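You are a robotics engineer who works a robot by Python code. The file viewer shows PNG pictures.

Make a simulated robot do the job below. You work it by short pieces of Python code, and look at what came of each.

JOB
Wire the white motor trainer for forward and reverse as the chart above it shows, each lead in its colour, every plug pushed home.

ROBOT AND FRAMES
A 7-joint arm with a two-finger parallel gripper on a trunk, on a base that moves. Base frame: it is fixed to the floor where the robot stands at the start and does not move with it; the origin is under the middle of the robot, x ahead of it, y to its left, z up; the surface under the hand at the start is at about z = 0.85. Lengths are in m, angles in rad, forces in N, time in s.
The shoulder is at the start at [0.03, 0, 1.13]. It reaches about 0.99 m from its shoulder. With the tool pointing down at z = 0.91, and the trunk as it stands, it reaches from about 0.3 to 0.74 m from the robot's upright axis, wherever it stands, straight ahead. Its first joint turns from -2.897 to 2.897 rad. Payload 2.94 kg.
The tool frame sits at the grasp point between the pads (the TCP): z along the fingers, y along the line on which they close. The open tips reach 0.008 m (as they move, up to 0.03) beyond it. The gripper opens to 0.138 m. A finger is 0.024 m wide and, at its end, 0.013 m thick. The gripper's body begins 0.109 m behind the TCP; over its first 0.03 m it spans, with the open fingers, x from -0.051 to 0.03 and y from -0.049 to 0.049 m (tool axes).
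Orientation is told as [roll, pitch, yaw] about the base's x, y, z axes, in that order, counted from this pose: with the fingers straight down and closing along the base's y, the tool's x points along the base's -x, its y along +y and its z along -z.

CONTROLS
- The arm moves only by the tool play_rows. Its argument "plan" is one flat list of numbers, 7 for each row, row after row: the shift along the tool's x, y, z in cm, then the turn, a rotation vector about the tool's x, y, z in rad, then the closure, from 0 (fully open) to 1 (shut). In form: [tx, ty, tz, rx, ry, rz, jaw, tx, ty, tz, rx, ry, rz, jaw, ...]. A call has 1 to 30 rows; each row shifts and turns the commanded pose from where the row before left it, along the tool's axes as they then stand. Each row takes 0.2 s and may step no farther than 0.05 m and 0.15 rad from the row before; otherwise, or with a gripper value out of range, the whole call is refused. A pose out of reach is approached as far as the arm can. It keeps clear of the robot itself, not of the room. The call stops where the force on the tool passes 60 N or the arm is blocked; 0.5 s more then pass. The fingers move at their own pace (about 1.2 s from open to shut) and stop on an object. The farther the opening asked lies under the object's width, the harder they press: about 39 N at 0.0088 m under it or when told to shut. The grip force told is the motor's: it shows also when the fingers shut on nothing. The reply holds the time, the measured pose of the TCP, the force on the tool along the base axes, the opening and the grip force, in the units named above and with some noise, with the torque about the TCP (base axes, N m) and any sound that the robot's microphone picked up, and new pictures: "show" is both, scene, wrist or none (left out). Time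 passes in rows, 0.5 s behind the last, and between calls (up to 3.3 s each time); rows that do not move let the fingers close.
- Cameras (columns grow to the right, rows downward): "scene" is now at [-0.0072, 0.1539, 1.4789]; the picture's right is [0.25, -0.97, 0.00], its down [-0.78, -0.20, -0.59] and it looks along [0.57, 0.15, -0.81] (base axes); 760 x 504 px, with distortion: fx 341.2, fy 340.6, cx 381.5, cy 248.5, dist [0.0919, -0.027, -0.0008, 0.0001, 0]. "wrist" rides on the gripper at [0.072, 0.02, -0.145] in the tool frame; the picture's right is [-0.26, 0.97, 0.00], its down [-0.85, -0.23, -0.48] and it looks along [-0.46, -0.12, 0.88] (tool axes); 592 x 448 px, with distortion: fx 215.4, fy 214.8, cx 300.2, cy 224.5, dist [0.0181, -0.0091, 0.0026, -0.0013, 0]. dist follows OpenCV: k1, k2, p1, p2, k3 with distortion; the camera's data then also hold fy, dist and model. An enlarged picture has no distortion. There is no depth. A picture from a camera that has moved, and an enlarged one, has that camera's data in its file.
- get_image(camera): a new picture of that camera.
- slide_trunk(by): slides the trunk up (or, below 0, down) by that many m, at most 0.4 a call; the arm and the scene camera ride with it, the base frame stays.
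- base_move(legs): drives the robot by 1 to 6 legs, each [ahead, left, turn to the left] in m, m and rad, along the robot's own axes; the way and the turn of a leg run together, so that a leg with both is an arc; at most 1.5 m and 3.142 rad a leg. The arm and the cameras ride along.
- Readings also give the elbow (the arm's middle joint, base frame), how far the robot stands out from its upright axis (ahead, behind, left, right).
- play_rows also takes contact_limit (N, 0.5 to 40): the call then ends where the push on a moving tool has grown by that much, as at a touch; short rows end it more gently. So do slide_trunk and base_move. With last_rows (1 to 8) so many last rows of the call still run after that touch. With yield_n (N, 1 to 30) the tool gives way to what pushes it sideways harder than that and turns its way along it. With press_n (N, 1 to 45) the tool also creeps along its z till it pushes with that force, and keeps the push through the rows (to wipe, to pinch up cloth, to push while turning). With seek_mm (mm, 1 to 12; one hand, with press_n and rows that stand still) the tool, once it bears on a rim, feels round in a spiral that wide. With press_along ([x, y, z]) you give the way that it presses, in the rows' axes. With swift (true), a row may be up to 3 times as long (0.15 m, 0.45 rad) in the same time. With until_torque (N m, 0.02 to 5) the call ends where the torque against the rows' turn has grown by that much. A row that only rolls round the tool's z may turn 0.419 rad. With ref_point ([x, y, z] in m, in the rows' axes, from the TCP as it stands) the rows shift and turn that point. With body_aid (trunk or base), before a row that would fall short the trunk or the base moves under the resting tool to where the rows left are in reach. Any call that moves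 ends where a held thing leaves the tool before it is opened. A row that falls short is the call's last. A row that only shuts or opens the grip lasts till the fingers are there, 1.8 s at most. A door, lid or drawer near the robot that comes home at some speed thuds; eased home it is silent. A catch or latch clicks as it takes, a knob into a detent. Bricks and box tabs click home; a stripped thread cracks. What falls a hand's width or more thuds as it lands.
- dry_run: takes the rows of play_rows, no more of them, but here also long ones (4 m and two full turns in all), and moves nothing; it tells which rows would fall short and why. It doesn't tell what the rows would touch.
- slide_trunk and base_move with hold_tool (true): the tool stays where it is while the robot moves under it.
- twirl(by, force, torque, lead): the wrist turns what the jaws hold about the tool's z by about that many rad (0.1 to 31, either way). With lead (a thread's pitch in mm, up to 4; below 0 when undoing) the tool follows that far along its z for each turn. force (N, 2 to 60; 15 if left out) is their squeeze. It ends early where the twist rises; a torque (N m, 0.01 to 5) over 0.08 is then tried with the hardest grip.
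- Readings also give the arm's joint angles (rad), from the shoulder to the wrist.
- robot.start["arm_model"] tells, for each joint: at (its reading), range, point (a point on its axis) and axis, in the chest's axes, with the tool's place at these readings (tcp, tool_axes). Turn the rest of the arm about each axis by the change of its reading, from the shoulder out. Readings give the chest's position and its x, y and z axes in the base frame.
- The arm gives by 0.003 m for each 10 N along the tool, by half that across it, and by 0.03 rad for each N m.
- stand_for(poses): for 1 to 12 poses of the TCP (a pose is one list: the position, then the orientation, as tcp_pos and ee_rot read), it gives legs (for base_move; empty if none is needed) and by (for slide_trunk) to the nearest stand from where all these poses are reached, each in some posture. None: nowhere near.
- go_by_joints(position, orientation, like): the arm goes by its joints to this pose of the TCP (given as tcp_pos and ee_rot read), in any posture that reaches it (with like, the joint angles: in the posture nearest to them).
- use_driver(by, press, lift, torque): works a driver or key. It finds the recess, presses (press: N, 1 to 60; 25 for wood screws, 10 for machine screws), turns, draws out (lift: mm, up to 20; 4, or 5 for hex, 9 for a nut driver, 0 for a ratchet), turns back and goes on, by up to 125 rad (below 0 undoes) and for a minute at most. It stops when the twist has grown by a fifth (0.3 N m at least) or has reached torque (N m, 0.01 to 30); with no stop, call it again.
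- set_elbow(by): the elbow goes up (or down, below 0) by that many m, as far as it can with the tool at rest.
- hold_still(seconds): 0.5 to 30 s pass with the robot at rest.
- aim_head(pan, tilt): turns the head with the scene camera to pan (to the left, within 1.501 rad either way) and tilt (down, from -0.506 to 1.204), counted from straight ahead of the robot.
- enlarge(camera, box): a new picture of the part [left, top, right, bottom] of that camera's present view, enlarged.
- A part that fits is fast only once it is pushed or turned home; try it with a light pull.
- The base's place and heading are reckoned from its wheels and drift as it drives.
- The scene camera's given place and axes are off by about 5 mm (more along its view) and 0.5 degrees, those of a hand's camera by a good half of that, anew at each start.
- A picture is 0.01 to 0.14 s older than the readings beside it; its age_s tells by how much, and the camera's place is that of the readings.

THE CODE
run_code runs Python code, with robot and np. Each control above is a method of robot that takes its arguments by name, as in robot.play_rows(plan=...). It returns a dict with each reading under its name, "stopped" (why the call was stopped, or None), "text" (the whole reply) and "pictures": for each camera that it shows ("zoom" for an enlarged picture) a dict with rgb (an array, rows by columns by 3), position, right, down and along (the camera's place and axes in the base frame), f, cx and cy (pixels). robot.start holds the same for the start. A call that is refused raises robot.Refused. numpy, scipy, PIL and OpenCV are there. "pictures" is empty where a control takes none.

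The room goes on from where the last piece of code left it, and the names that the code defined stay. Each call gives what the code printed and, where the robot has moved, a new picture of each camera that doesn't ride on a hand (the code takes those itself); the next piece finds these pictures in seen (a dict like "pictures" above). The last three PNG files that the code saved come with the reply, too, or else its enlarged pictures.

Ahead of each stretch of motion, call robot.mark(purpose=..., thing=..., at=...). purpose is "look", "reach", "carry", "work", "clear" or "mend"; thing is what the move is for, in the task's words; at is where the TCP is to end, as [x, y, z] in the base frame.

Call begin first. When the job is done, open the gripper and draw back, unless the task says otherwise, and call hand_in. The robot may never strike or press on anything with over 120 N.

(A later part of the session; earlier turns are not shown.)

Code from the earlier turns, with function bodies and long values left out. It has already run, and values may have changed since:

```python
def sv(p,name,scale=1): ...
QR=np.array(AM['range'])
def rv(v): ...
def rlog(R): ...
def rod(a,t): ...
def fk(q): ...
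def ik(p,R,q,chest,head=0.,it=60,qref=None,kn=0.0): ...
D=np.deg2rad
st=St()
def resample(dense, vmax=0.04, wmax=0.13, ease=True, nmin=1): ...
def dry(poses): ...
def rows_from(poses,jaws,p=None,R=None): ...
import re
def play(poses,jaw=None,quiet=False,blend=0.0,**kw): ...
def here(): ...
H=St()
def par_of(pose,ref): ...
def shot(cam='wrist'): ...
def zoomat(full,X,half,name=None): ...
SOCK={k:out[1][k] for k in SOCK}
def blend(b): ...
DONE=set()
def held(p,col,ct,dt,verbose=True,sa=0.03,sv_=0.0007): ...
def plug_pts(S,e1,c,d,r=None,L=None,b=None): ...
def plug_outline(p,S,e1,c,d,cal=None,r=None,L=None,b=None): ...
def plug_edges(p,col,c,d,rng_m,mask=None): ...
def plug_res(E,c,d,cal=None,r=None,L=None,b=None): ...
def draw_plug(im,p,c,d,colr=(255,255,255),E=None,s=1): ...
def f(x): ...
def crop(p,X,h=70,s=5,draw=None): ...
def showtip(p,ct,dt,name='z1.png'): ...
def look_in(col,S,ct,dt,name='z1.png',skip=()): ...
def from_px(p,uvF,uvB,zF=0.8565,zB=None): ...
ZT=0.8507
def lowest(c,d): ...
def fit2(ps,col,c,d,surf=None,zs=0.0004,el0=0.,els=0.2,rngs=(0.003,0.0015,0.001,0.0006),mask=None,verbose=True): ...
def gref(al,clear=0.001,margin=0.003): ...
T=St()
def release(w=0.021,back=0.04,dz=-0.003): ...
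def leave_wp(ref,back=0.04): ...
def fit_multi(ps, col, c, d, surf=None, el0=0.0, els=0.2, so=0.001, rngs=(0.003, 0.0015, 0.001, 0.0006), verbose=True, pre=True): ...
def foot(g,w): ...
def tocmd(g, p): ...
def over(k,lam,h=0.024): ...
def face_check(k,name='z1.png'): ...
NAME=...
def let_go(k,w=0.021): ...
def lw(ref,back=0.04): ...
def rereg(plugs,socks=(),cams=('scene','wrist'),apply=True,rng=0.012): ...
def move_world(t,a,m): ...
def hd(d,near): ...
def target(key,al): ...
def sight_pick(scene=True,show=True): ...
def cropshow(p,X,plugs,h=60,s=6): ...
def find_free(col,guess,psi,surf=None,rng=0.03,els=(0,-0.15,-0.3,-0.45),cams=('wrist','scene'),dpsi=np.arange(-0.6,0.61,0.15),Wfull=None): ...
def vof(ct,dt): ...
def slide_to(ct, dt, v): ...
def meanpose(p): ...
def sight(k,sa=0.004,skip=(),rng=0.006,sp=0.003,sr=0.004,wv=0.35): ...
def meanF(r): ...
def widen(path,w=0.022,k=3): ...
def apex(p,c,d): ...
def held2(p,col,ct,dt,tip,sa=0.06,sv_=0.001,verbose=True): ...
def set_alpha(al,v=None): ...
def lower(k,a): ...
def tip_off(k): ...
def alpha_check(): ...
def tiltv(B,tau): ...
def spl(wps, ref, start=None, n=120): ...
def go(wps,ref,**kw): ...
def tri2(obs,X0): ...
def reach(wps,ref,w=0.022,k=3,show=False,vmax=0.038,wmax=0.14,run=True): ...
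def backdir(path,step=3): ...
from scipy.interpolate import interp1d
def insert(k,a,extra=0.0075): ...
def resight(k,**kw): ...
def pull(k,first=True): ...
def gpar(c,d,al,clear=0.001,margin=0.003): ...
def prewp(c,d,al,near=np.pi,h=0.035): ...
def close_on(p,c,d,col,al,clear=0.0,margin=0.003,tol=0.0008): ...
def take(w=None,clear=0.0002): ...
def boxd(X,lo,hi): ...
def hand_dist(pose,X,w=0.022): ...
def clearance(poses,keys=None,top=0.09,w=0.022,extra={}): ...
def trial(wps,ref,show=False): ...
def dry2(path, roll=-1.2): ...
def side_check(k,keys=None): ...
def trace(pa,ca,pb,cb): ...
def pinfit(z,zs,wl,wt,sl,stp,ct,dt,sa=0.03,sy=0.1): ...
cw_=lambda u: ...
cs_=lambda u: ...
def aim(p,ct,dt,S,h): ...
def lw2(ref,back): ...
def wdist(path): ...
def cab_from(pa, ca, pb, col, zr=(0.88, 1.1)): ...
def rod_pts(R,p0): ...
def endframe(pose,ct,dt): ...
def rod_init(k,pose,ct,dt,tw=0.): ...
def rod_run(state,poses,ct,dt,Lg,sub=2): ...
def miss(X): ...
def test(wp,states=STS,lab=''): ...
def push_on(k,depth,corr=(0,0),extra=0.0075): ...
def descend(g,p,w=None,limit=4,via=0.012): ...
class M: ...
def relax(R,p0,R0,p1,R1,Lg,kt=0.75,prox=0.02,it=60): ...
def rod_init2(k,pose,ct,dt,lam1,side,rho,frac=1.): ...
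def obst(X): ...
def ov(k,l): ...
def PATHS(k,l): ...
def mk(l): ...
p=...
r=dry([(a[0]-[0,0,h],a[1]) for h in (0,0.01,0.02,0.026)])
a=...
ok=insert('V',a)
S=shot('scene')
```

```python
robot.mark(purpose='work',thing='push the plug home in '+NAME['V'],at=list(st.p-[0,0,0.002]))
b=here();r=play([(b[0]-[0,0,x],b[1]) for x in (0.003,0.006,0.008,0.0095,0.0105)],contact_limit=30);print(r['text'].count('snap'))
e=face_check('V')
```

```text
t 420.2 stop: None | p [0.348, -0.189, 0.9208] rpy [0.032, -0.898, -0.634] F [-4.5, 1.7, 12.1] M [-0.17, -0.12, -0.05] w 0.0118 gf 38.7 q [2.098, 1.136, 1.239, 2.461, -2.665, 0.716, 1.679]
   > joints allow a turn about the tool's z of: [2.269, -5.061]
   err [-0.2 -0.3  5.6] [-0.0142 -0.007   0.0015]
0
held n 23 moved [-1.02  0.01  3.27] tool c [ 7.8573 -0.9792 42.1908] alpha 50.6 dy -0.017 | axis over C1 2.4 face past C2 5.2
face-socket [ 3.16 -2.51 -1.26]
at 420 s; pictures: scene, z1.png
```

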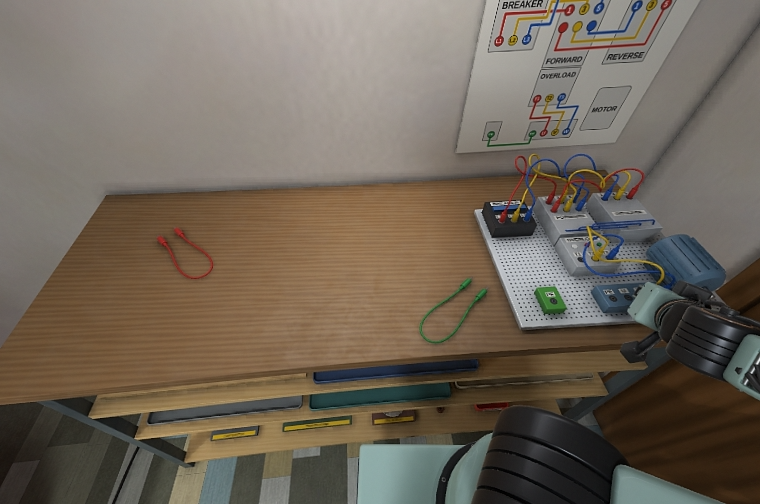

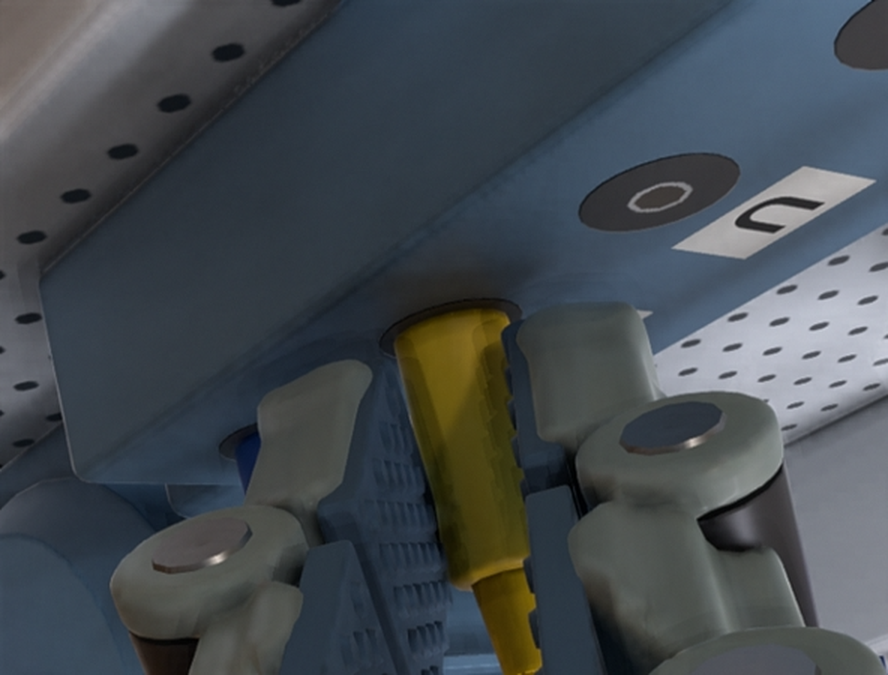

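```python
S=shot('scene');zs=zoomat(S,np.array([610.,255.]),80,'s.png');zw=zoomat(H.W,np.array([440.,225.]),95,'w.png')
cab_from(zs,[(376,190),(350,165),(320,143),(292,120),(298,150),(305,190),(315,230),(340,265),(390,279),(450,277),(520,277),(580,291)],zw,'y',(0.92,1.06))
cab_from(zs,[(440,175),(400,158),(350,161),(305,185),(278,225),(272,270),(295,320),(350,346),(420,343),(500,333),(570,330)],zw,'b',(0.89,1.0))
```

```text
(376, 190) [[0.466, -0.15, 0.945], [0.457, -0.142, 0.954], [0.429, -0.115, 0.985]]
(350, 165) [[0.487, -0.151, 0.938], [0.48, -0.144, 0.946], [0.464, -0.129, 0.963], [0.443, -0.11, 0.985]]
(320, 143) [[0.517, -0.156, 0.922], [0.491, -0.134, 0.949], [0.472, -0.118, 0.968], [0.458, -0.105, 0.983], [0.452, -0.1, 0.989], [0.441, -0.09, 1.001], [0.439, -0.088, 1.003]]
(292, 120) [[0.498, -0.121, 0.956], [0.493, -0.117, 0.961], [0.491, -0.115, 0.963], [0.485, -0.11, 0.969], [0.484, -0.108, 0.971], [0.477, -0.102, 0.978], [0.474, -0.1, 0.981], [0.47, -0.097, 0.985], [0.465, -0.092, 0.99], [0.46, -0.088, 0.995]]
(298, 150) [[0.479, -0.115, 0.957], [0.476, -0.113, 0.96], [0.472, -0.11, 0.964], [0.463, -0.101, 0.974], [0.457, -0.096, 0.98], [0.452, -0.092, 0.985]]
(305, 190) [[0.459, -0.113, 0.952], [0.45, -0.105, 0.962], [0.442, -0.098, 0.971], [0.429, -0.086, 0.985]]
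(315, 230) [[0.439, -0.11, 0.949], [0.434, -0.106, 0.954], [0.421, -0.094, 0.97], [0.419, -0.092, 0.972]]
(340, 265) [[0.413, -0.108, 0.956], [0.408, -0.102, 0.963], [0.402, -0.096, 0.97], [0.399, -0.093, 0.974], [0.395, -0.09, 0.978]]
(390, 279) [[0.412, -0.132, 0.948], [0.403, -0.122, 0.96], [0.387, -0.106, 0.979]]
(450, 277) [[0.421, -0.166, 0.939], [0.412, -0.157, 0.949]]
(520, 277) [[0.409, -0.182, 0.953]]
(580, 291) []
(440, 175) [[0.499, -0.208, 0.918], [0.494, -0.202, 0.924], [0.469, -0.177, 0.951], [0.463, -0.171, 0.957], [0.461, -0.169, 0.96]]
(400, 158) [[0.507, -0.19, 0.922], [0.496, -0.18, 0.933], [0.47, -0.155, 0.961]]
(350, 161) [[0.512, -0.173, 0.914], [0.506, -0.167, 0.921], [0.502, -0.163, 0.925], [0.469, -0.133, 0.96], [0.453, -0.118, 0.977], [0.448, -0.113, 0.983], [0.44, -0.106, 0.991], [0.433, -0.1, 0.998]]
(305, 185) [[0.499, -0.147, 0.912], [0.493, -0.142, 0.918], [0.478, -0.128, 0.935]]
(278, 225) [[0.466, -0.117, 0.921], [0.441, -0.095, 0.95]]
(272, 270) [[0.435, -0.1, 0.927], [0.429, -0.095, 0.934], [0.427, -0.093, 0.936], [0.423, -0.089, 0.941]]
(295, 320) [[0.405, -0.097, 0.93], [0.397, -0.089, 0.94]]
(350, 346) [[0.391, -0.115, 0.93], [0.388, -0.111, 0.934], [0.372, -0.095, 0.955]]
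(420, 343) [[0.391, -0.144, 0.931], [0.389, -0.141, 0.934], [0.387, -0.139, 0.937], [0.385, -0.137, 0.939], [0.37, -0.12, 0.96], [0.36, -0.109, 0.973]]
(500, 333) [[0.393, -0.175, 0.936], [0.391, -0.173, 0.939], [0.388, -0.17, 0.942]]
(570, 330) []
at 420 s; pictures: s.png, w.png
```

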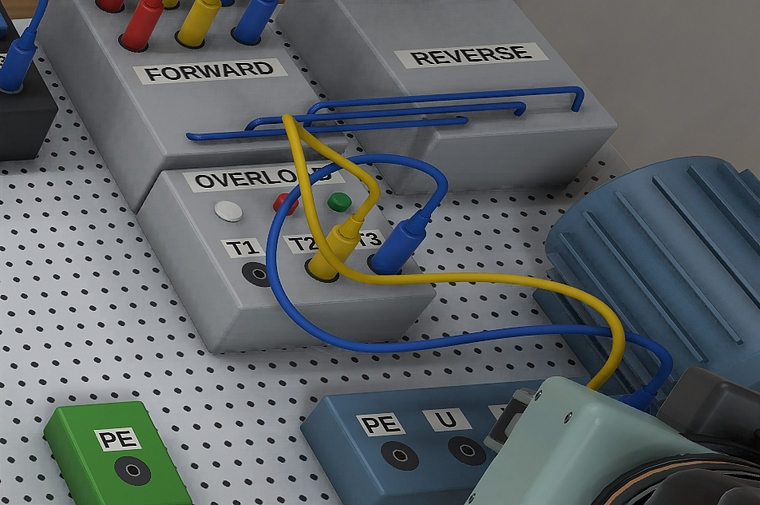

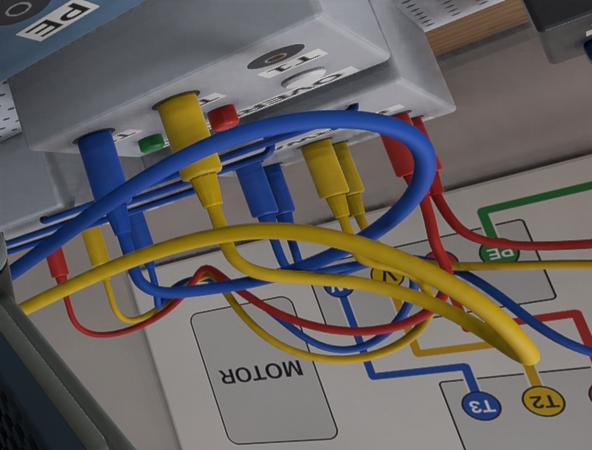

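```python
YL=np.array([(0.457,-0.142,0.954),(0.464,-0.129,0.963),(0.472,-0.118,0.968),(0.477,-0.10,0.98),(0.47,-0.09,0.987),(0.45,-0.09,0.985),(0.43,-0.095,0.975),(0.415,-0.108,0.958),(0.412,-0.132,0.948),(0.412,-0.157,0.949),(0.405,-0.18,0.953),(0.375,-0.2,0.955)])
BL=np.array([(0.469,-0.16,0.96),(0.469,-0.133,0.96),(0.458,-0.11,0.957),(0.441,-0.095,0.95),(0.423,-0.089,0.941),(0.40,-0.093,0.935),(0.388,-0.111,0.934),(0.387,-0.139,0.937),(0.388,-0.17,0.942),(0.375,-0.225,0.95)])
dense=lambda A:interp1d(np.arange(len(A)),A,axis=0)(np.linspace(0,len(A)-1,60))
LOOPS={'yellow':dense(YL),'blue':dense(BL)}
ref=target('Rc1',39);T.yaw=0.;T.roll=0.;st.tilt=np.zeros(2)
def mk(): return [lw(ref,0.03)+np.r_[0,0,0.02,0,0,0,0],[0.345,-0.14,1.02,D(142),D(116)],[0.41,0.12,1.04,D(120),D(86)],[0.48,0.50,0.99,D(80),D(58)],[0.555,0.77,0.925,D(50),D(43)],prewp(T.c,T.d,T.al,D(45))]
print(np.round(mk()[0],3))
p=resample(spl(mk(),ref),vmax=0.046,wmax=0.147);print(len(p),wdist(p));clearance(p[2:],keys=list(DONE)+['V'],top=0.06,extra=LOOPS);print(dry2(p,0.25))
```

```text
Traceback (most recent call last):
  File "code234", line 7, in <module>
    print(np.round(mk()[0],3))
                   ~~^^
  File "code234", line 6, in mk
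    def mk(): return [lw(ref,0.03)+np.r_[0,0,0.02,0,0,0,0],[0.345,-0.14,1.02,D(142),D(116)],[0.41,0.12,1.04,D(120),D(86)],[0.48,0.50,0.99,D(80),D(58)],[0.555,0.77,0.925,D(50),D(43)],prewp(T.c,T.d,T.al,D(45))]
                      ~~~~~~~~~~~~^~~~~~~~~~~~~~~~~~~~~~~~
ValueError: operands could not be broadcast together with shapes (5,) (7,)
at 420 s; pictures: none, as the robot has not moved
```

```python
def lwu(ref,back,up):
    w=lw(ref,back);w[2]+=up;return w
def mk(): return [lwu(ref,0.032,0.016),[0.345,-0.14,1.02,D(142),D(116)],[0.41,0.12,1.04,D(120),D(86)],[0.48,0.50,0.99,D(80),D(58)],[0.555,0.77,0.925,D(50),D(43)],prewp(T.c,T.d,T.al,D(45))]
print(np.round(mk()[0],3))
p=resample(spl(mk(),ref),vmax=0.046,wmax=0.147);print(len(p),wdist(p));clearance(p[1:],keys=list(DONE)+['V'],top=0.06,extra=LOOPS);print(dry2(p,0.25))
```

```text
[ 0.351 -0.19   0.924  2.531  2.455]
28 [0.28 0.27 0.3  0.34 0.38 0.4  0.42 0.44 0.45 0.47 0.48 0.49 0.5  0.5  0.49 0.49 0.49 0.48 0.48 0.48 0.48 0.49 0.5  0.52 0.54 0.57 0.6  0.61]
clear {'V': (24.8, 0, 'finger')}
(28, 'every row is in reach')
at 420 s; pictures: scene
```

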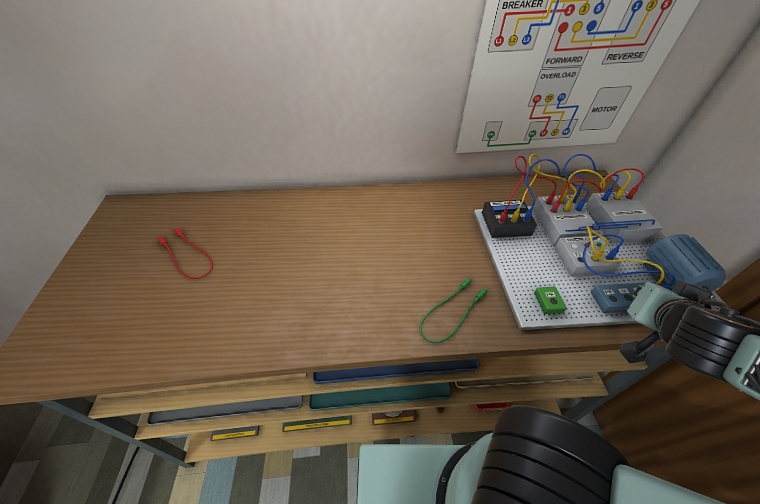

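```python
robot.mark(purpose='clear',thing='plug in '+NAME['V'],at=list(st.p-st.R[:,2]*0.03+[0,0,0.02]));DONE.add('V')
release(0.019,dz=0.005);blend(0.4)
def mk(): return [lwu(ref,0.026,0.024),[0.345,-0.14,1.02,D(142),D(116)],[0.41,0.12,1.04,D(120),D(86)],[0.48,0.50,0.99,D(80),D(58)],[0.555,0.77,0.925,D(50),D(43)],prewp(T.c,T.d,T.al,D(45))]
robot.mark(purpose='reach',thing='last red lead plug',at=list(p[-1][0]-[0,0,0.035]))
r=reach(mk(),ref,wmax=0.147,k=3,vmax=0.045)
```

```text
rows 28
dry: every row is in reach
t 427.5 stop: None | p [0.5664, 0.809, 0.9091] rpy [0.001, 0.886, -2.347] F [-0.4, -0.3, 0.1] M [0.01, 0.02, 0.02] w 0.0214 gf 0.1 q [-0.93, 1.065, -0.115, 1.185, 0.408, 0.012, 2.861]
   > joints allow a turn about the tool's z of: [2.618, -6.283]
   err [-0.2  3.4 -4.5] [-0.004   0.003  -0.0029]
at 428 s; pictures: scene
```

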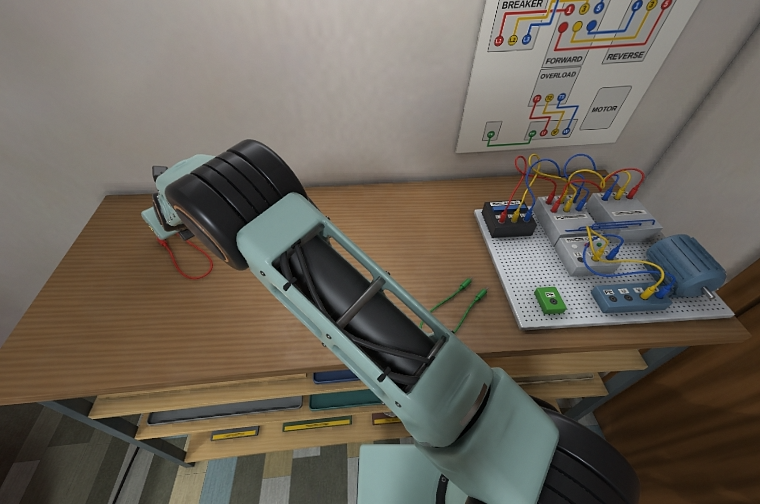

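```python
sight_pick(scene=False);print(T.c1,T.d1)
S=shot('scene');zs=zoomat(S,np.array([610.,255.]),80,'s.png')
```

```text
coarse [-1.1  1.8  0. ] 0.92
plug [0.5883 0.8305 0.8569] psi 45.7 el -0.6 low 0.8509 [(48, 0.51)] off [[0.0, 0.0, 1.9]]
[0.5883 0.8305 0.8588] [ 0.6979  0.7161 -0.0102]
at 428 s; pictures: z1.png, w.png, s.png
```

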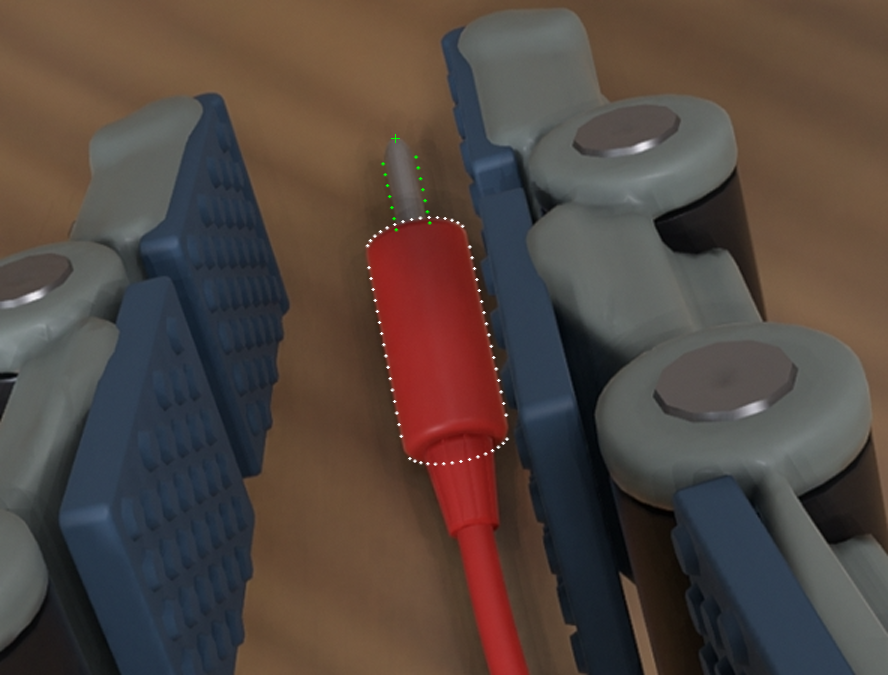

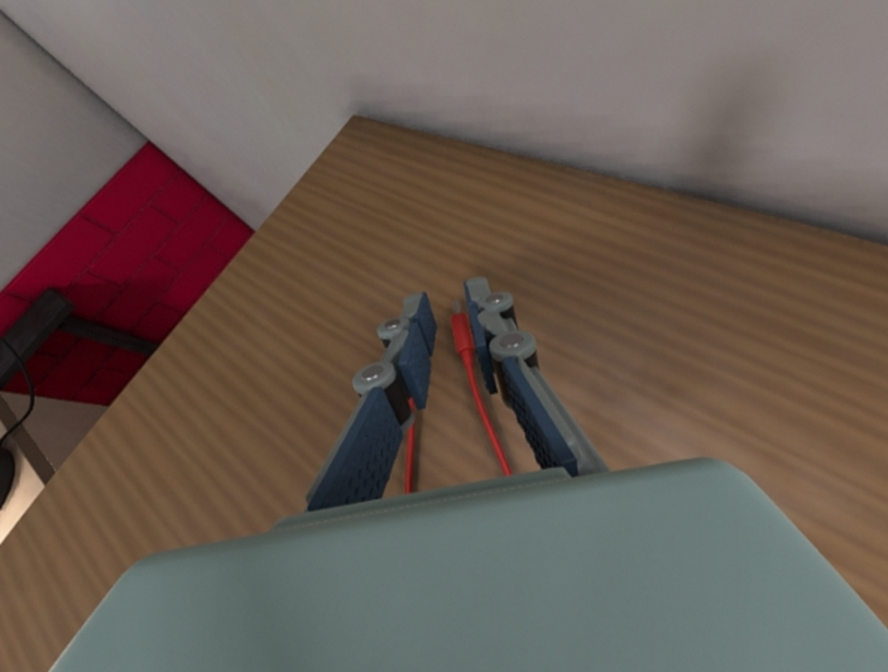

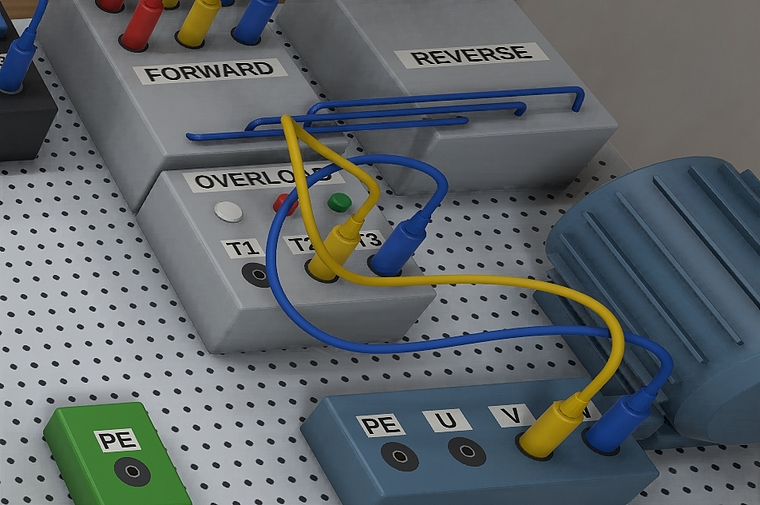

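```python
T.g=gpar(T.c1,T.d1,T.al,0.0007)
robot.mark(purpose='reach',thing='last red lead plug',at=list(T.g[0]))
if take(clear=0.0005):
    alpha_check();blend(0.5);E_=np.pi/2+H.al
    wps=[[0.58,0.82,0.895,D(47),D(42)],[0.515,0.73,1.04,D(62),D(56)],[0.455,0.57,1.16,D(95),D(80)],[0.46,0.33,1.19,D(135),D(108),*tiltv(80,12)],[0.478,0.115,1.19,D(157),E_-D(3),*tiltv(105,22)]]
    p=go(wps,H.ct,run=False,vmax=0.04,wmax=0.14);backdir(p);print(wdist(p),dry2(p,1.5),dry2(p,-2))
```

```text
t 429.4 stop: None | p [0.5645, 0.8027, 0.8841] rpy [-0.006, 0.883, -2.343] F [-0.2, 0.5, 0.4] M [-0.02, 0.01, 0.02] w 0.0214 gf 0.2 q [-0.887, 1.094, -0.051, 1.199, 0.389, -0.035, 2.827]
   > joints allow a turn about the tool's z of: [2.443, -6.283]
   err [-0.5 -0.8 -0.1] [0.0022 0.0038 0.0027]
plug [0.5884 0.83   0.8579] psi 45.5 el -0.6 low 0.8519 [(48, 0.57)]
tool c [ 0.9931 -2.248  45.1602] alpha 38.8 dy 0.008 | axis over C1 0.0 face past C2 5.7
NOT CLOSING 0.9091074
at 429 s; pictures: scene, z1.png
```

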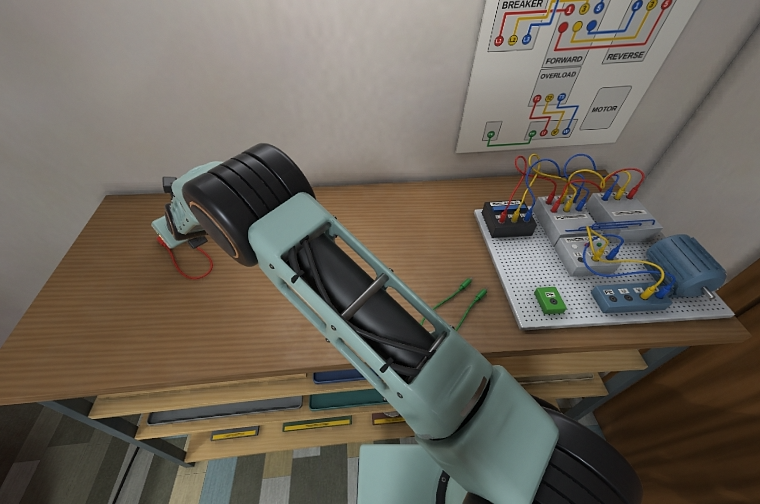

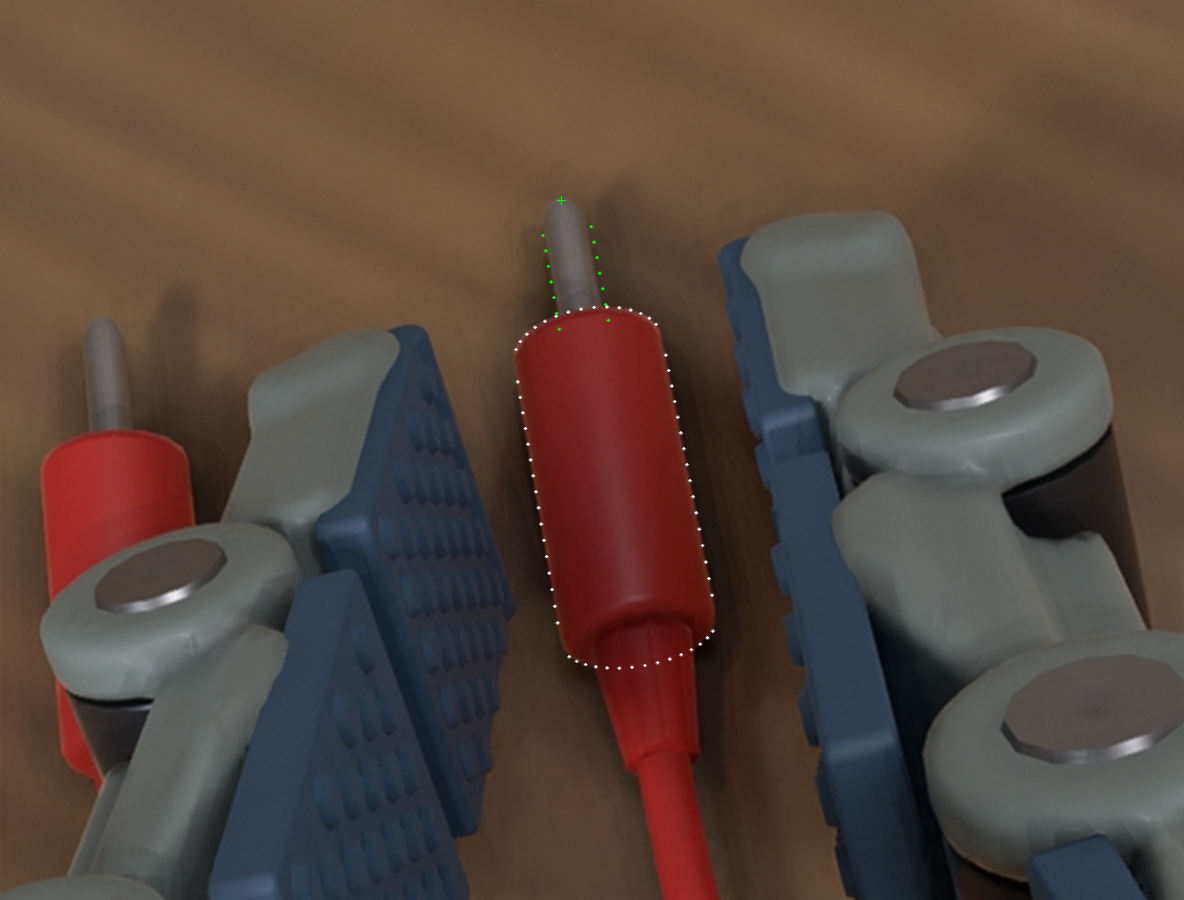

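```python
zb=T.zb;c2,d2=fit2([zb],'r',T.c1,T.d1,ZT+(zb['tp'][2]-meanpose(zb)[2]),zs=0.0003,el0=0,els=0.002);T.c1,T.d1,T.za=c2,d2,zb;T.g=gpar(T.c1,T.d1,T.al,0.0008)
print(tocmd(T.g,zb)[0]-st.cp)
if take(clear=0.0005):
    alpha_check();blend(0.5);E_=np.pi/2+H.al
    wps=[[0.58,0.82,0.895,D(47),D(42)],[0.515,0.73,1.04,D(62),D(56)],[0.455,0.57,1.16,D(95),D(80)],[0.46,0.33,1.19,D(135),D(108),*tiltv(80,12)],[0.478,0.115,1.19,D(157),E_-D(3),*tiltv(105,22)]]
    p=go(wps,H.ct,run=False,vmax=0.04,wmax=0.14);backdir(p);print(wdist(p),dry2(p,1.5),dry2(p,-2))
```

```text
plug [0.5885 0.83   0.8579] psi 45.5 el -0.0 low 0.8519 [(48, 0.56)]
[-0.0002  0.0037 -0.0055]
t 430.7 stop: None | p [0.564, 0.8061, 0.8799] rpy [0.003, 0.892, -2.345] F [0.3, -0.1, 0.0] M [0.02, -0.01, -0.01] w 0.0214 gf 0.1 q [-0.915, 1.11, -0.08, 1.189, 0.41, -0.045, 2.838]
   > joints allow a turn about the tool's z of: [2.443, -6.283]
   err [-0.9 -1.   1.2] [0.0027 0.0003 0.0031]
plug [0.589  0.8304 0.8569] psi 45.6 el -0.0 low 0.8509 [(48, 0.69)]
tool c [ 3.9368  0.9824 40.4669] alpha 39.1 dy -0.002 | axis over C1 5.2 face past C2 3.8
trim [ 1.3 -0.1 -0.3]
t 431.6 stop: None | p [0.5654, 0.8071, 0.8785] rpy [0.002, 0.892, -2.345] F [0.1, 0.6, 0.3] M [0.02, -0.01, 0.02] w 0.012 gf 39.1 q [-0.909, 1.112, -0.077, 1.187, 0.408, -0.045, 2.834]
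   > joints allow a turn about the tool's z of: [2.443, -6.283]
   err [-0.8  0.1  0.1] [0.0032 0.0007 0.0039]
held n 24 moved [-0.18 -0.35  0.08] tool c [ 3.5098 -0.3511 39.6856] alpha 39.0 dy -0.011 | axis over C1 5.3 face past C2 3.0
held n 24 moved [-0.03 -0.01  0.07] tool c [ 3.4776 -0.3636 39.7587] alpha 39.0 dy -0.011 | axis over C1 5.2 face past C2 3.0
v by size 5.2 by height 5.7 -> 5.5
apex 14.2 grad 1.17 alpha 39.0 -> 40.1
rows 25
dry: every row is in reach
[0.585 0.826 0.876] B 227 tilt 89 tool z [ 0.53  0.55 -0.65]
[0.548 0.78  0.973] B 234 tilt 80 tool z [ 0.39  0.53 -0.75]
[0.506 0.713 1.058] B 246 tilt 70 tool z [ 0.22  0.47 -0.85]
[0.466 0.63  1.132] B 264 tilt 58 tool z [ 0.04  0.32 -0.95]
[0.455 0.535 1.168] B 283 tilt 44 tool z [-0.02  0.08 -1.  ]
[0.457 0.44  1.183] B 306 tilt 29 tool z [ 0.03 -0.19 -0.98]
[0.46  0.331 1.19 ] B 350 tilt 18 tool z [ 0.18 -0.41 -0.89]
[0.468 0.211 1.19 ] B 56 tilt 15 tool z [ 0.42 -0.5  -0.76]
[0.478 0.115 1.19 ] B 97 tilt 21 tool z [ 0.61 -0.5  -0.61]
[0.478 0.115 1.19 ] B 97 tilt 21 tool z [ 0.61 -0.5  -0.61]
[0.61 0.61 0.6  0.59 0.59 0.59 0.6  0.61 0.62 0.64 0.65 0.66 0.66 0.66 0.66 0.65 0.64 0.62 0.6  0.56 0.52 0.48 0.44 0.4  0.39] (25, 'every row is in reach') (25, 'would fall short: row 27 (row 27: joint 7 at its end (1 is at the shoulder); short by 0.002 m and 0.716 rad; a')
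at 432 s; pictures: scene, z1.png
```

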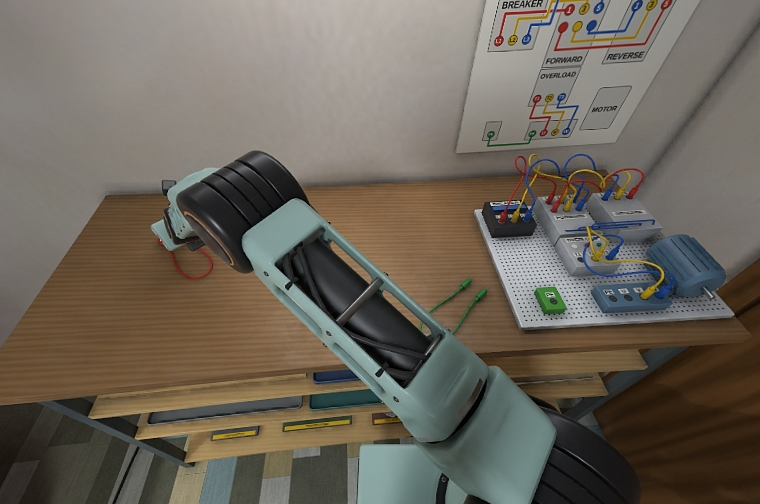

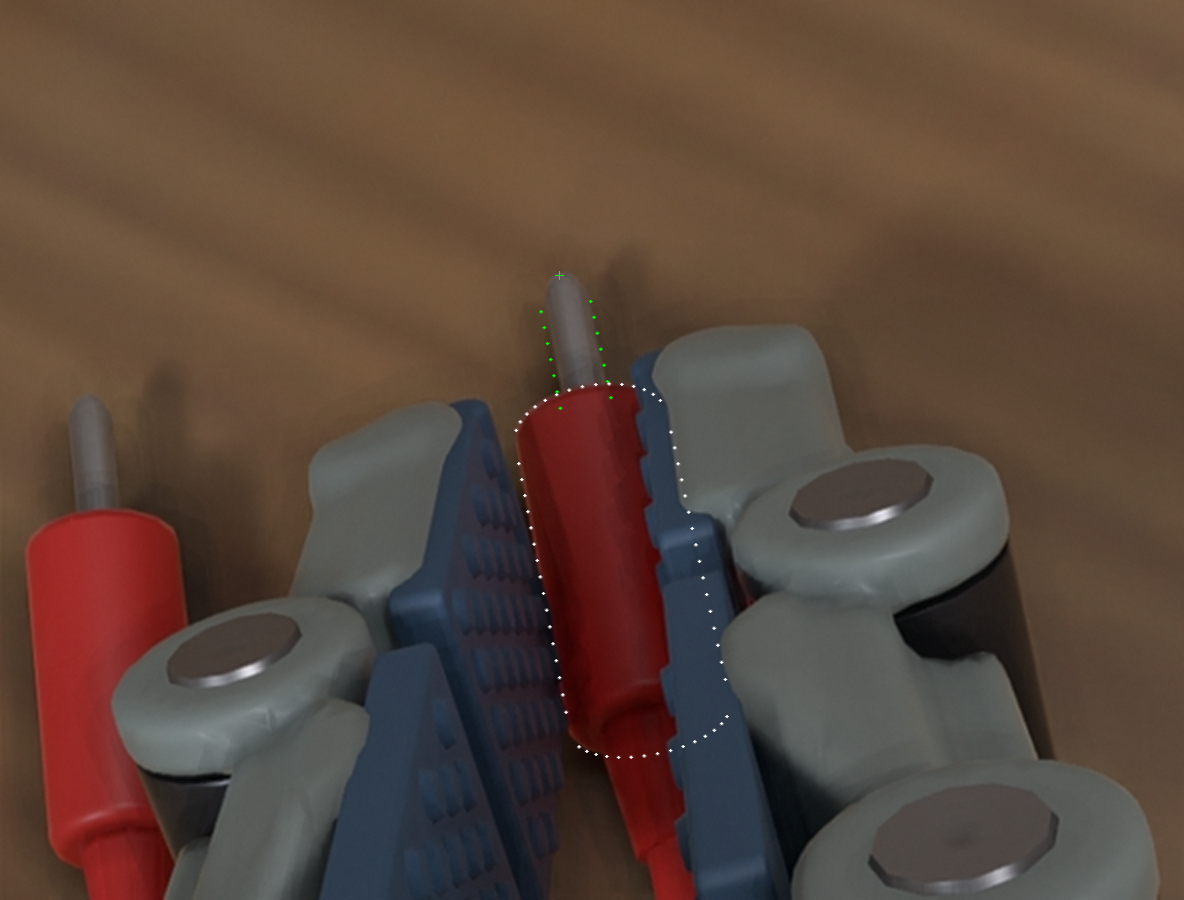

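```python
def lift(h1,e1,h2): return [[0.58,0.82,0.895,D(h1),D(e1)],[0.515,0.73,1.04,D(h2),D(58)],[0.455,0.57,1.16,D(95),D(80)],[0.46,0.33,1.19,D(135),D(108),*tiltv(80,12)],[0.478,0.115,1.19,D(157),E_-D(3),*tiltv(105,22)]]
for h1,e1,h2 in ((47,42,62),(45,46,55),(49,46,66),(52,46,70),(43,44,52),(47,50,60)):
    p=resample(spl(lift(h1,e1,h2),H.ct),vmax=0.04,wmax=0.14);print(h1,e1,h2,dry2(p,-2.6))
```

```text
47 42 62 (25, 'would fall short: row 27 (row 27: joint 7 at its end (1 is at the shoulder); short by 0.003 m and 1.309 rad; a')
45 46 55 (25, 'would fall short: row 27 (row 27: joint 7 at its end (1 is at the shoulder); short by 0.001 m and 1.309 rad; a')
49 46 66 (25, 'would fall short: row 27 (row 27: joint 7 at its end (1 is at the shoulder); short by 0.001 m and 1.309 rad; a')
52 46 70 (25, 'would fall short: row 27 (row 27: joint 7 at its end (1 is at the shoulder); short by 0.002 m and 1.309 rad; a')
43 44 52 (26, 'would fall short: row 28 (row 28: joint 7 at its end (1 is at the shoulder); short by 0.002 m and 1.309 rad; a')
47 50 60 (25, 'would fall short: row 27 (row 27: joint 7 at its end (1 is at the shoulder); short by 0.003 m and 1.309 rad; a')
at 432 s; pictures: scene
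```

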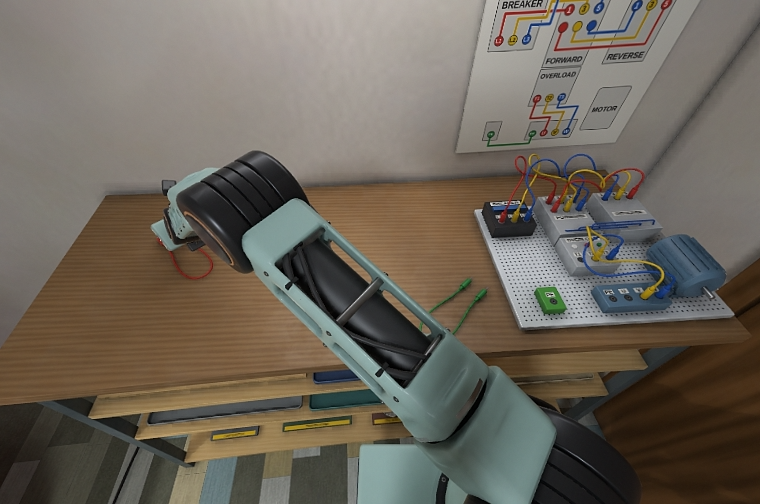

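```python
def rollrange(path):
    out=[]
    for sg in (1,-1):
        n=min(len(path),26);idx=np.unique(np.linspace(0,len(path)-1,n).round().astype(int));ps=[path[i] for i in idx]
        ps+=[(ps[-1][0],ps[-1][1]@rv(np.array([0,0,sg*0.9*k]))) for k in (1,2,3,4)]
        try:t=robot.dry_run(plan=rows_from(ps,[st.jaw]*len(ps)))['text']
        except Exception as e:t=str(e)
        m=re.search(r'\(row (\d+):(.*?);.*?and ([\d.]+) rad',t)
        out.append('>3.6' if t.startswith('every') else (round((int(m.group(1))-n)*0.9-float(m.group(3)),2),m.group(2)[:22]) if m else t[:80])
    return out
p=resample(spl(lift(47,42,62),H.ct),vmax=0.04,wmax=0.14)
for n in (3,6,10,14,18,21,23,25): print(n,rollrange(p[:n]))
```

```text
3 [(2.87, ' joint 5, 7 at its end'), '>3.6']
6 [(3.13, ' joint 5, 7 at its end'), '>3.6']
10 [(3.55, ' joint 5, 7 at its end'), '>3.6']
14 ['>3.6', '>3.6']
18 ['>3.6', '>3.6']
21 ['>3.6', '>3.6']
23 ['>3.6', (1.42, ' joint 6, 7 at its end')]
25 ['>3.6', (1.29, ' joint 7 at its end (1')]
at 432 s; pictures: scene
```

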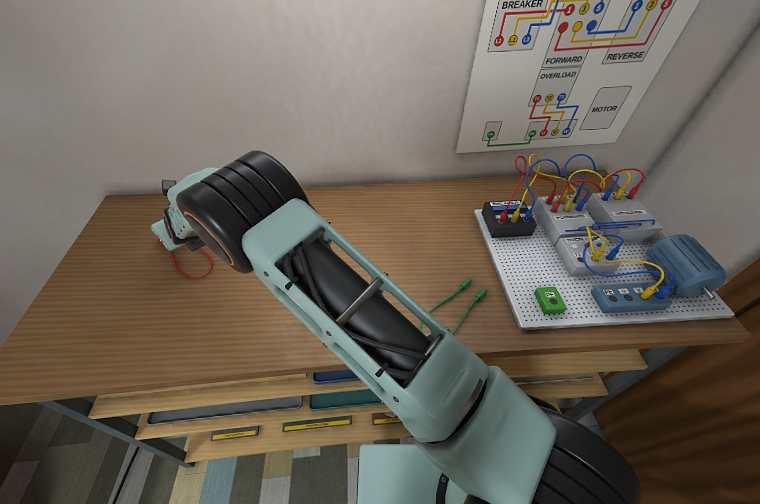

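```python
def lift2(h1,h2,h3,h4,x4=0.46,E4=108,l5=157): return [[0.58,0.82,0.895,D(h1),D(44)],[0.515,0.73,1.04,D(h2),D(60)],[0.455,0.57,1.16,D(h3),D(84)],[x4,0.33,1.19,D(h4),D(E4),*tiltv(80,12)],[0.478,0.115,1.19,D(l5),E_-D(3),*tiltv(105,22)]]
for args in ((50,80,125,155),(52,95,150,175),(52,95,160,190),(50,70,110,165),(50,80,125,155,0.52),(50,80,125,155,0.46,90),(52,95,150,180,0.5,100,170),(47,62,95,135,0.52,95)):
    p=resample(spl(lift2(*args),H.ct),vmax=0.04,wmax=0.14);print(args,len(p),rollrange(p))
```

```text
(50, 80, 125, 155) 25 ['>3.6', (1.28, ' joint 7 at its end (1')]
(52, 95, 150, 175) 27 ['>3.6', (1.29, ' joint 7 at its end (1')]
(52, 95, 160, 190) 29 [(-13.57, ' the arm is stretched'), (-13.57, ' the arm is stretched')]
(50, 70, 110, 165) 27 ['>3.6', (1.29, ' joint 7 at its end (1')]
(50, 80, 125, 155, 0.52) 25 ['>3.6', (1.29, ' joint 7 at its end (1')]
(50, 80, 125, 155, 0.46, 90) 26 ['>3.6', (1.29, ' joint 7 at its end (1')]
(52, 95, 150, 180, 0.5, 100, 170) 27 ['>3.6', (1.03, ' joint 7 at its end (1')]
(47, 62, 95, 135, 0.52, 95) 25 ['>3.6', (1.28, ' joint 7 at its end (1')]
at 432 s; pictures: scene
```

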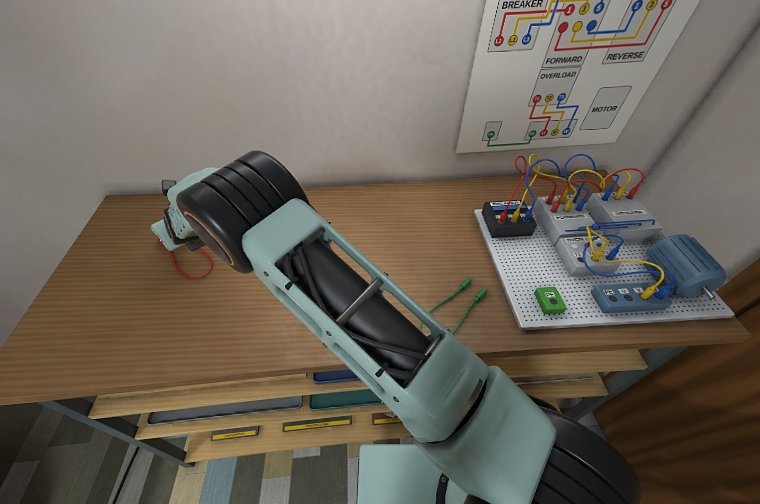

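```python
def postures(pose,n=60,seed=0):
    rng=np.random.default_rng(seed);out=[]
    for i in range(n):
        q0=rng.uniform(QR[:,0],QR[:,1]);q,e,ps=ik(pose[0],pose[1],q0,st.chest,st.head,it=80)
        if e<1e-3: out.append(np.r_[q,ps[3]])
    out=np.array(out);return out[np.lexsort((out[:,8],np.sign(out[:,5])))]
p=resample(spl(lift(47,42,62),H.ct),vmax=0.04,wmax=0.14)
print(np.round(postures(p[-1]),2))
```

```text
[[-2.1  -1.04 -0.99  2.18  1.44 -1.99 -1.74  0.19 -0.06  1.33]
 [ 1.06  1.01  2.15  2.18  1.46 -1.96 -1.74  0.18 -0.06  1.33]
 [ 1.09  0.98  2.14  2.18  1.48 -1.91 -1.74  0.17 -0.06  1.34]
 [ 1.49  0.54  2.15  2.18  1.75 -1.38 -1.76  0.05  0.02  1.45]
 [-1.62 -0.52 -0.98  2.18  1.76 -1.36 -1.77  0.05  0.02  1.45]
 [-1.41 -0.39 -0.87  2.18  1.85 -1.2  -1.8   0.02  0.06  1.47]
 [ 0.27 -0.25  0.48  2.18  2.26 -0.76 -2.08 -0.04  0.21  1.48]
 [-1.76  0.89 -2.12  2.18 -2.52 -0.63  2.88 -0.01  0.45  1.37]
 [-1.02  1.69 -2.55  2.18 -1.63 -1.62  2.32  0.22  0.48  1.11]
 [-1.02  1.69 -2.55  2.18 -1.63 -1.62  2.32  0.22  0.48  1.11]
 [-1.02  1.69 -2.55  2.18 -1.63 -1.62  2.32  0.22  0.48  1.11]
 [-1.02  1.69 -2.55  2.18 -1.63 -1.62  2.32  0.22  0.48  1.11]
 [-1.54  1.17 -2.2   2.18 -2.1  -0.89  2.54  0.05  0.51  1.29]
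 [-1.44  1.29 -2.25  2.18 -1.97 -1.04  2.46  0.08  0.52  1.25]
 [ 1.83 -1.45  0.81  2.18 -1.84 -1.23  2.38  0.13  0.52  1.2 ]
 [ 1.83 -1.45  0.81  2.18 -1.84 -1.23  2.38  0.13  0.52  1.2 ]
 [ 1.83 -1.45  0.81  2.18 -1.84 -1.23  2.38  0.13  0.52  1.2 ]
 [ 1.05  1.03  2.15  2.18 -1.69  1.97  1.4   0.18 -0.06  1.33]
 [ 1.27  0.75  2.11  2.18 -1.52  1.64  1.41  0.11 -0.03  1.4 ]
 [ 1.79  0.37  2.31  2.18 -1.27  1.17  1.33  0.01  0.07  1.47]
 [-1.23 -0.33 -0.76  2.18 -1.23  1.12  1.31  0.    0.09  1.48]
 [ 2.13  0.27  2.55  2.18 -1.17  1.04  1.27 -0.01  0.11  1.48]
 [-0.61 -0.23 -0.27  2.18 -1.09  0.94  1.21 -0.02  0.15  1.49]
 [ 0.09 -0.23  0.33  2.18 -0.93  0.8   1.1  -0.04  0.2   1.49]
 [ 1.09 -0.57  1.    2.18 -0.13  0.54  0.41 -0.05  0.36  1.44]
 [-1.98  0.64 -2.12  2.18  0.06  0.53  0.24 -0.04  0.38  1.43]
 [ 1.2  -0.68  1.03  2.18  0.14  0.54  0.16 -0.04  0.39  1.42]
 [-1.14  1.6  -2.45  2.18  1.43  1.46 -0.81  0.18  0.5   1.14]
 [ 1.83 -1.45  0.81  2.18  1.31  1.23 -0.76  0.13  0.52  1.2 ]
 [ 1.73 -1.33  0.87  2.18  1.21  1.08 -0.71  0.09  0.52  1.23]]
at 432 s; pictures: none, as the robot has not moved
```

```python
def fkw(q):
    tp,tR,ps,ax=fk(q);Rb=rod([0,0,1],st.head);return Rb@tp+st.chest,Rb@tR
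p0_,R0_=fkw(st.q);cands=[]
for dq6,dq7 in ((0.10,-0.05),(0.14,-0.04),(0.12,0.)):
  for dq5 in (0,-0.3,0.3):
    q=st.q.copy();q[5]+=dq6;q[4]+=dq5;q[6]+=dq7-dq5;w=rlog(fkw(q)[1]@R0_.T);w*=min(1,0.145/np.linalg.norm(w));R1=rv(w)@st.cR;c=st.cp+st.cR@H.ct+[-0.003,-0.004,0.022];first=(c-R1@H.ct,R1)
    keep=st.tilt.copy();p=[first]+resample(spl(lift(47,42,62)[1:],H.ct,start=first),vmax=0.04,wmax=0.14,ease=False);print(dq6,dq5,len(p),np.round(np.degrees(par_of(first,H.ct)[3:]),1),rollrange(p));cands.append(p)
```

```text
0.1 0 24 [48.7 44.4] ['>3.6', (1.29, ' joint 7 at its end (1')]
0.1 -0.3 24 [48.1 44.6] ['>3.6', (1.28, ' joint 7 at its end (1')]
0.1 0.3 24 [49.3 44. ] ['>3.6', (1.29, ' joint 7 at its end (1')]
0.14 0 24 [48.9 46.5] ['>3.6', (1.29, ' joint 7 at its end (1')]
0.14 -0.3 24 [47.7 46.9] ['>3.6', (1.28, ' joint 7 at its end (1')]
0.14 0.3 24 [49.9 45.8] ['>3.6', (1.28, ' joint 7 at its end (1')]
0.12 0 24 [47.  45.5] ['>3.6', (1.29, ' joint 7 at its end (1')]
0.12 -0.3 24 [46.1 45.7] ['>3.6', (1.29, ' joint 7 at its end (1')]
0.12 0.3 24 [47.8 44.9] ['>3.6', (1.28, ' joint 7 at its end (1')]
at 432 s; pictures: scene
```

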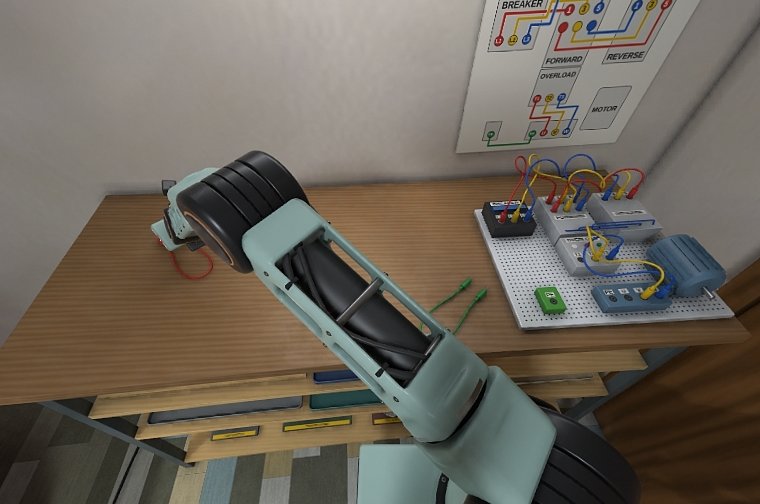

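```python
robot.mark(purpose='carry',thing='red lead to OVERLOAD T1',at=list(SOCK['T1']+[-0.02,0.008,0.058]))
p=cands[3];r=play(p[:4]);print(st.r['elbow'],np.round(par_of(here(),H.ct),3))
```

```text
t 432.9 stop: None | p [0.5263, 0.754, 1.004] rpy [0.001, 0.655, -2.186] F [-0.5, 0.5, -0.5] M [-0.04, -0.01, -0.03] w 0.012 gf 38.7 q [-0.935, 0.801, -0.215, 1.276, 0.522, 0.466, 2.623]
   > joints allow a turn about the tool's z of: [0.698, -6.283]
   err [-2.4 -0.7 -0.9] [-0.0035  0.0024 -0.0028]
[0.1914, 0.4054, 1.3552] [0.544 0.777 0.976 0.958 0.912]
at 433 s; pictures: scene
```

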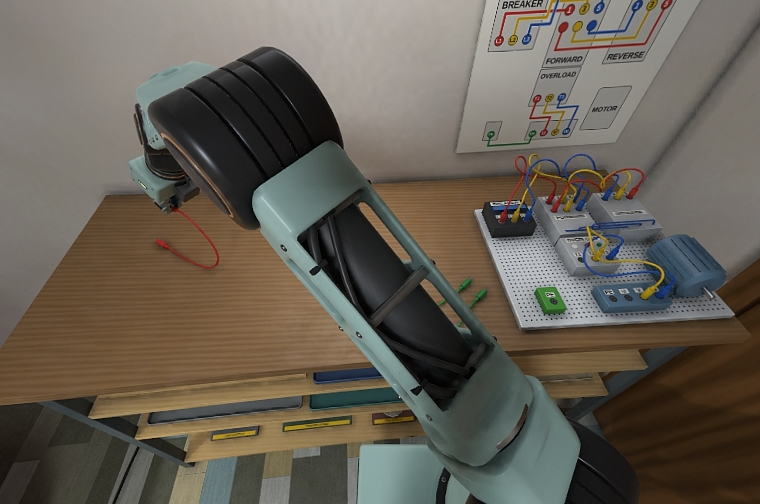

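```python
st.tilt=np.zeros(2)
def rest(h3=95,h4=135,x4=0.46,l5=157): return [[0.50,0.70,1.07,D(70),D(63)],[0.455,0.56,1.16,D(h3),D(81)],[x4,0.33,1.19,D(h4),D(108),*tiltv(80,12)],[0.478,0.115,1.19,D(l5),E_-D(3),*tiltv(105,22)]]
for args in ((),(105,150),(95,135,0.52),(105,150,0.46,170)):
    p=resample(spl(rest(*args),H.ct),vmax=0.04,wmax=0.14);print(args,len(p),dry2(p,0.1),rollrange(p))
p=resample(spl(rest(),H.ct),vmax=0.04,wmax=0.14)
for n in (4,8,12,15,17,19): print(n,rollrange(p[:n]))
```

```text
() 21 (21, 'every row is in reach') ['>3.6', (3.04, ' the arm would meet th')]
(105, 150) 22 (22, 'every row is in reach') ['>3.6', (3.08, ' the arm would meet th')]
(95, 135, 0.52) 21 (21, 'every row is in reach') ['>3.6', (3.09, ' the arm would meet th')]
(105, 150, 0.46, 170) 22 (22, 'every row is in reach') ['>3.6', (2.53, ' the arm would meet th')]
4 [(0.98, ' joint 7 at its end (1'), '>3.6']
8 [(1.4, ' joint 6, 7 at its end'), '>3.6']
12 [(2.05, ' joint 6, 7 at its end'), '>3.6']
15 [(2.78, ' joint 6, 7 at its end'), '>3.6']
17 [(3.25, ' joint 3, 7 at its end'), '>3.6']
19 ['>3.6', (3.43, ' the arm would meet th')]
at 434 s; pictures: scene
```

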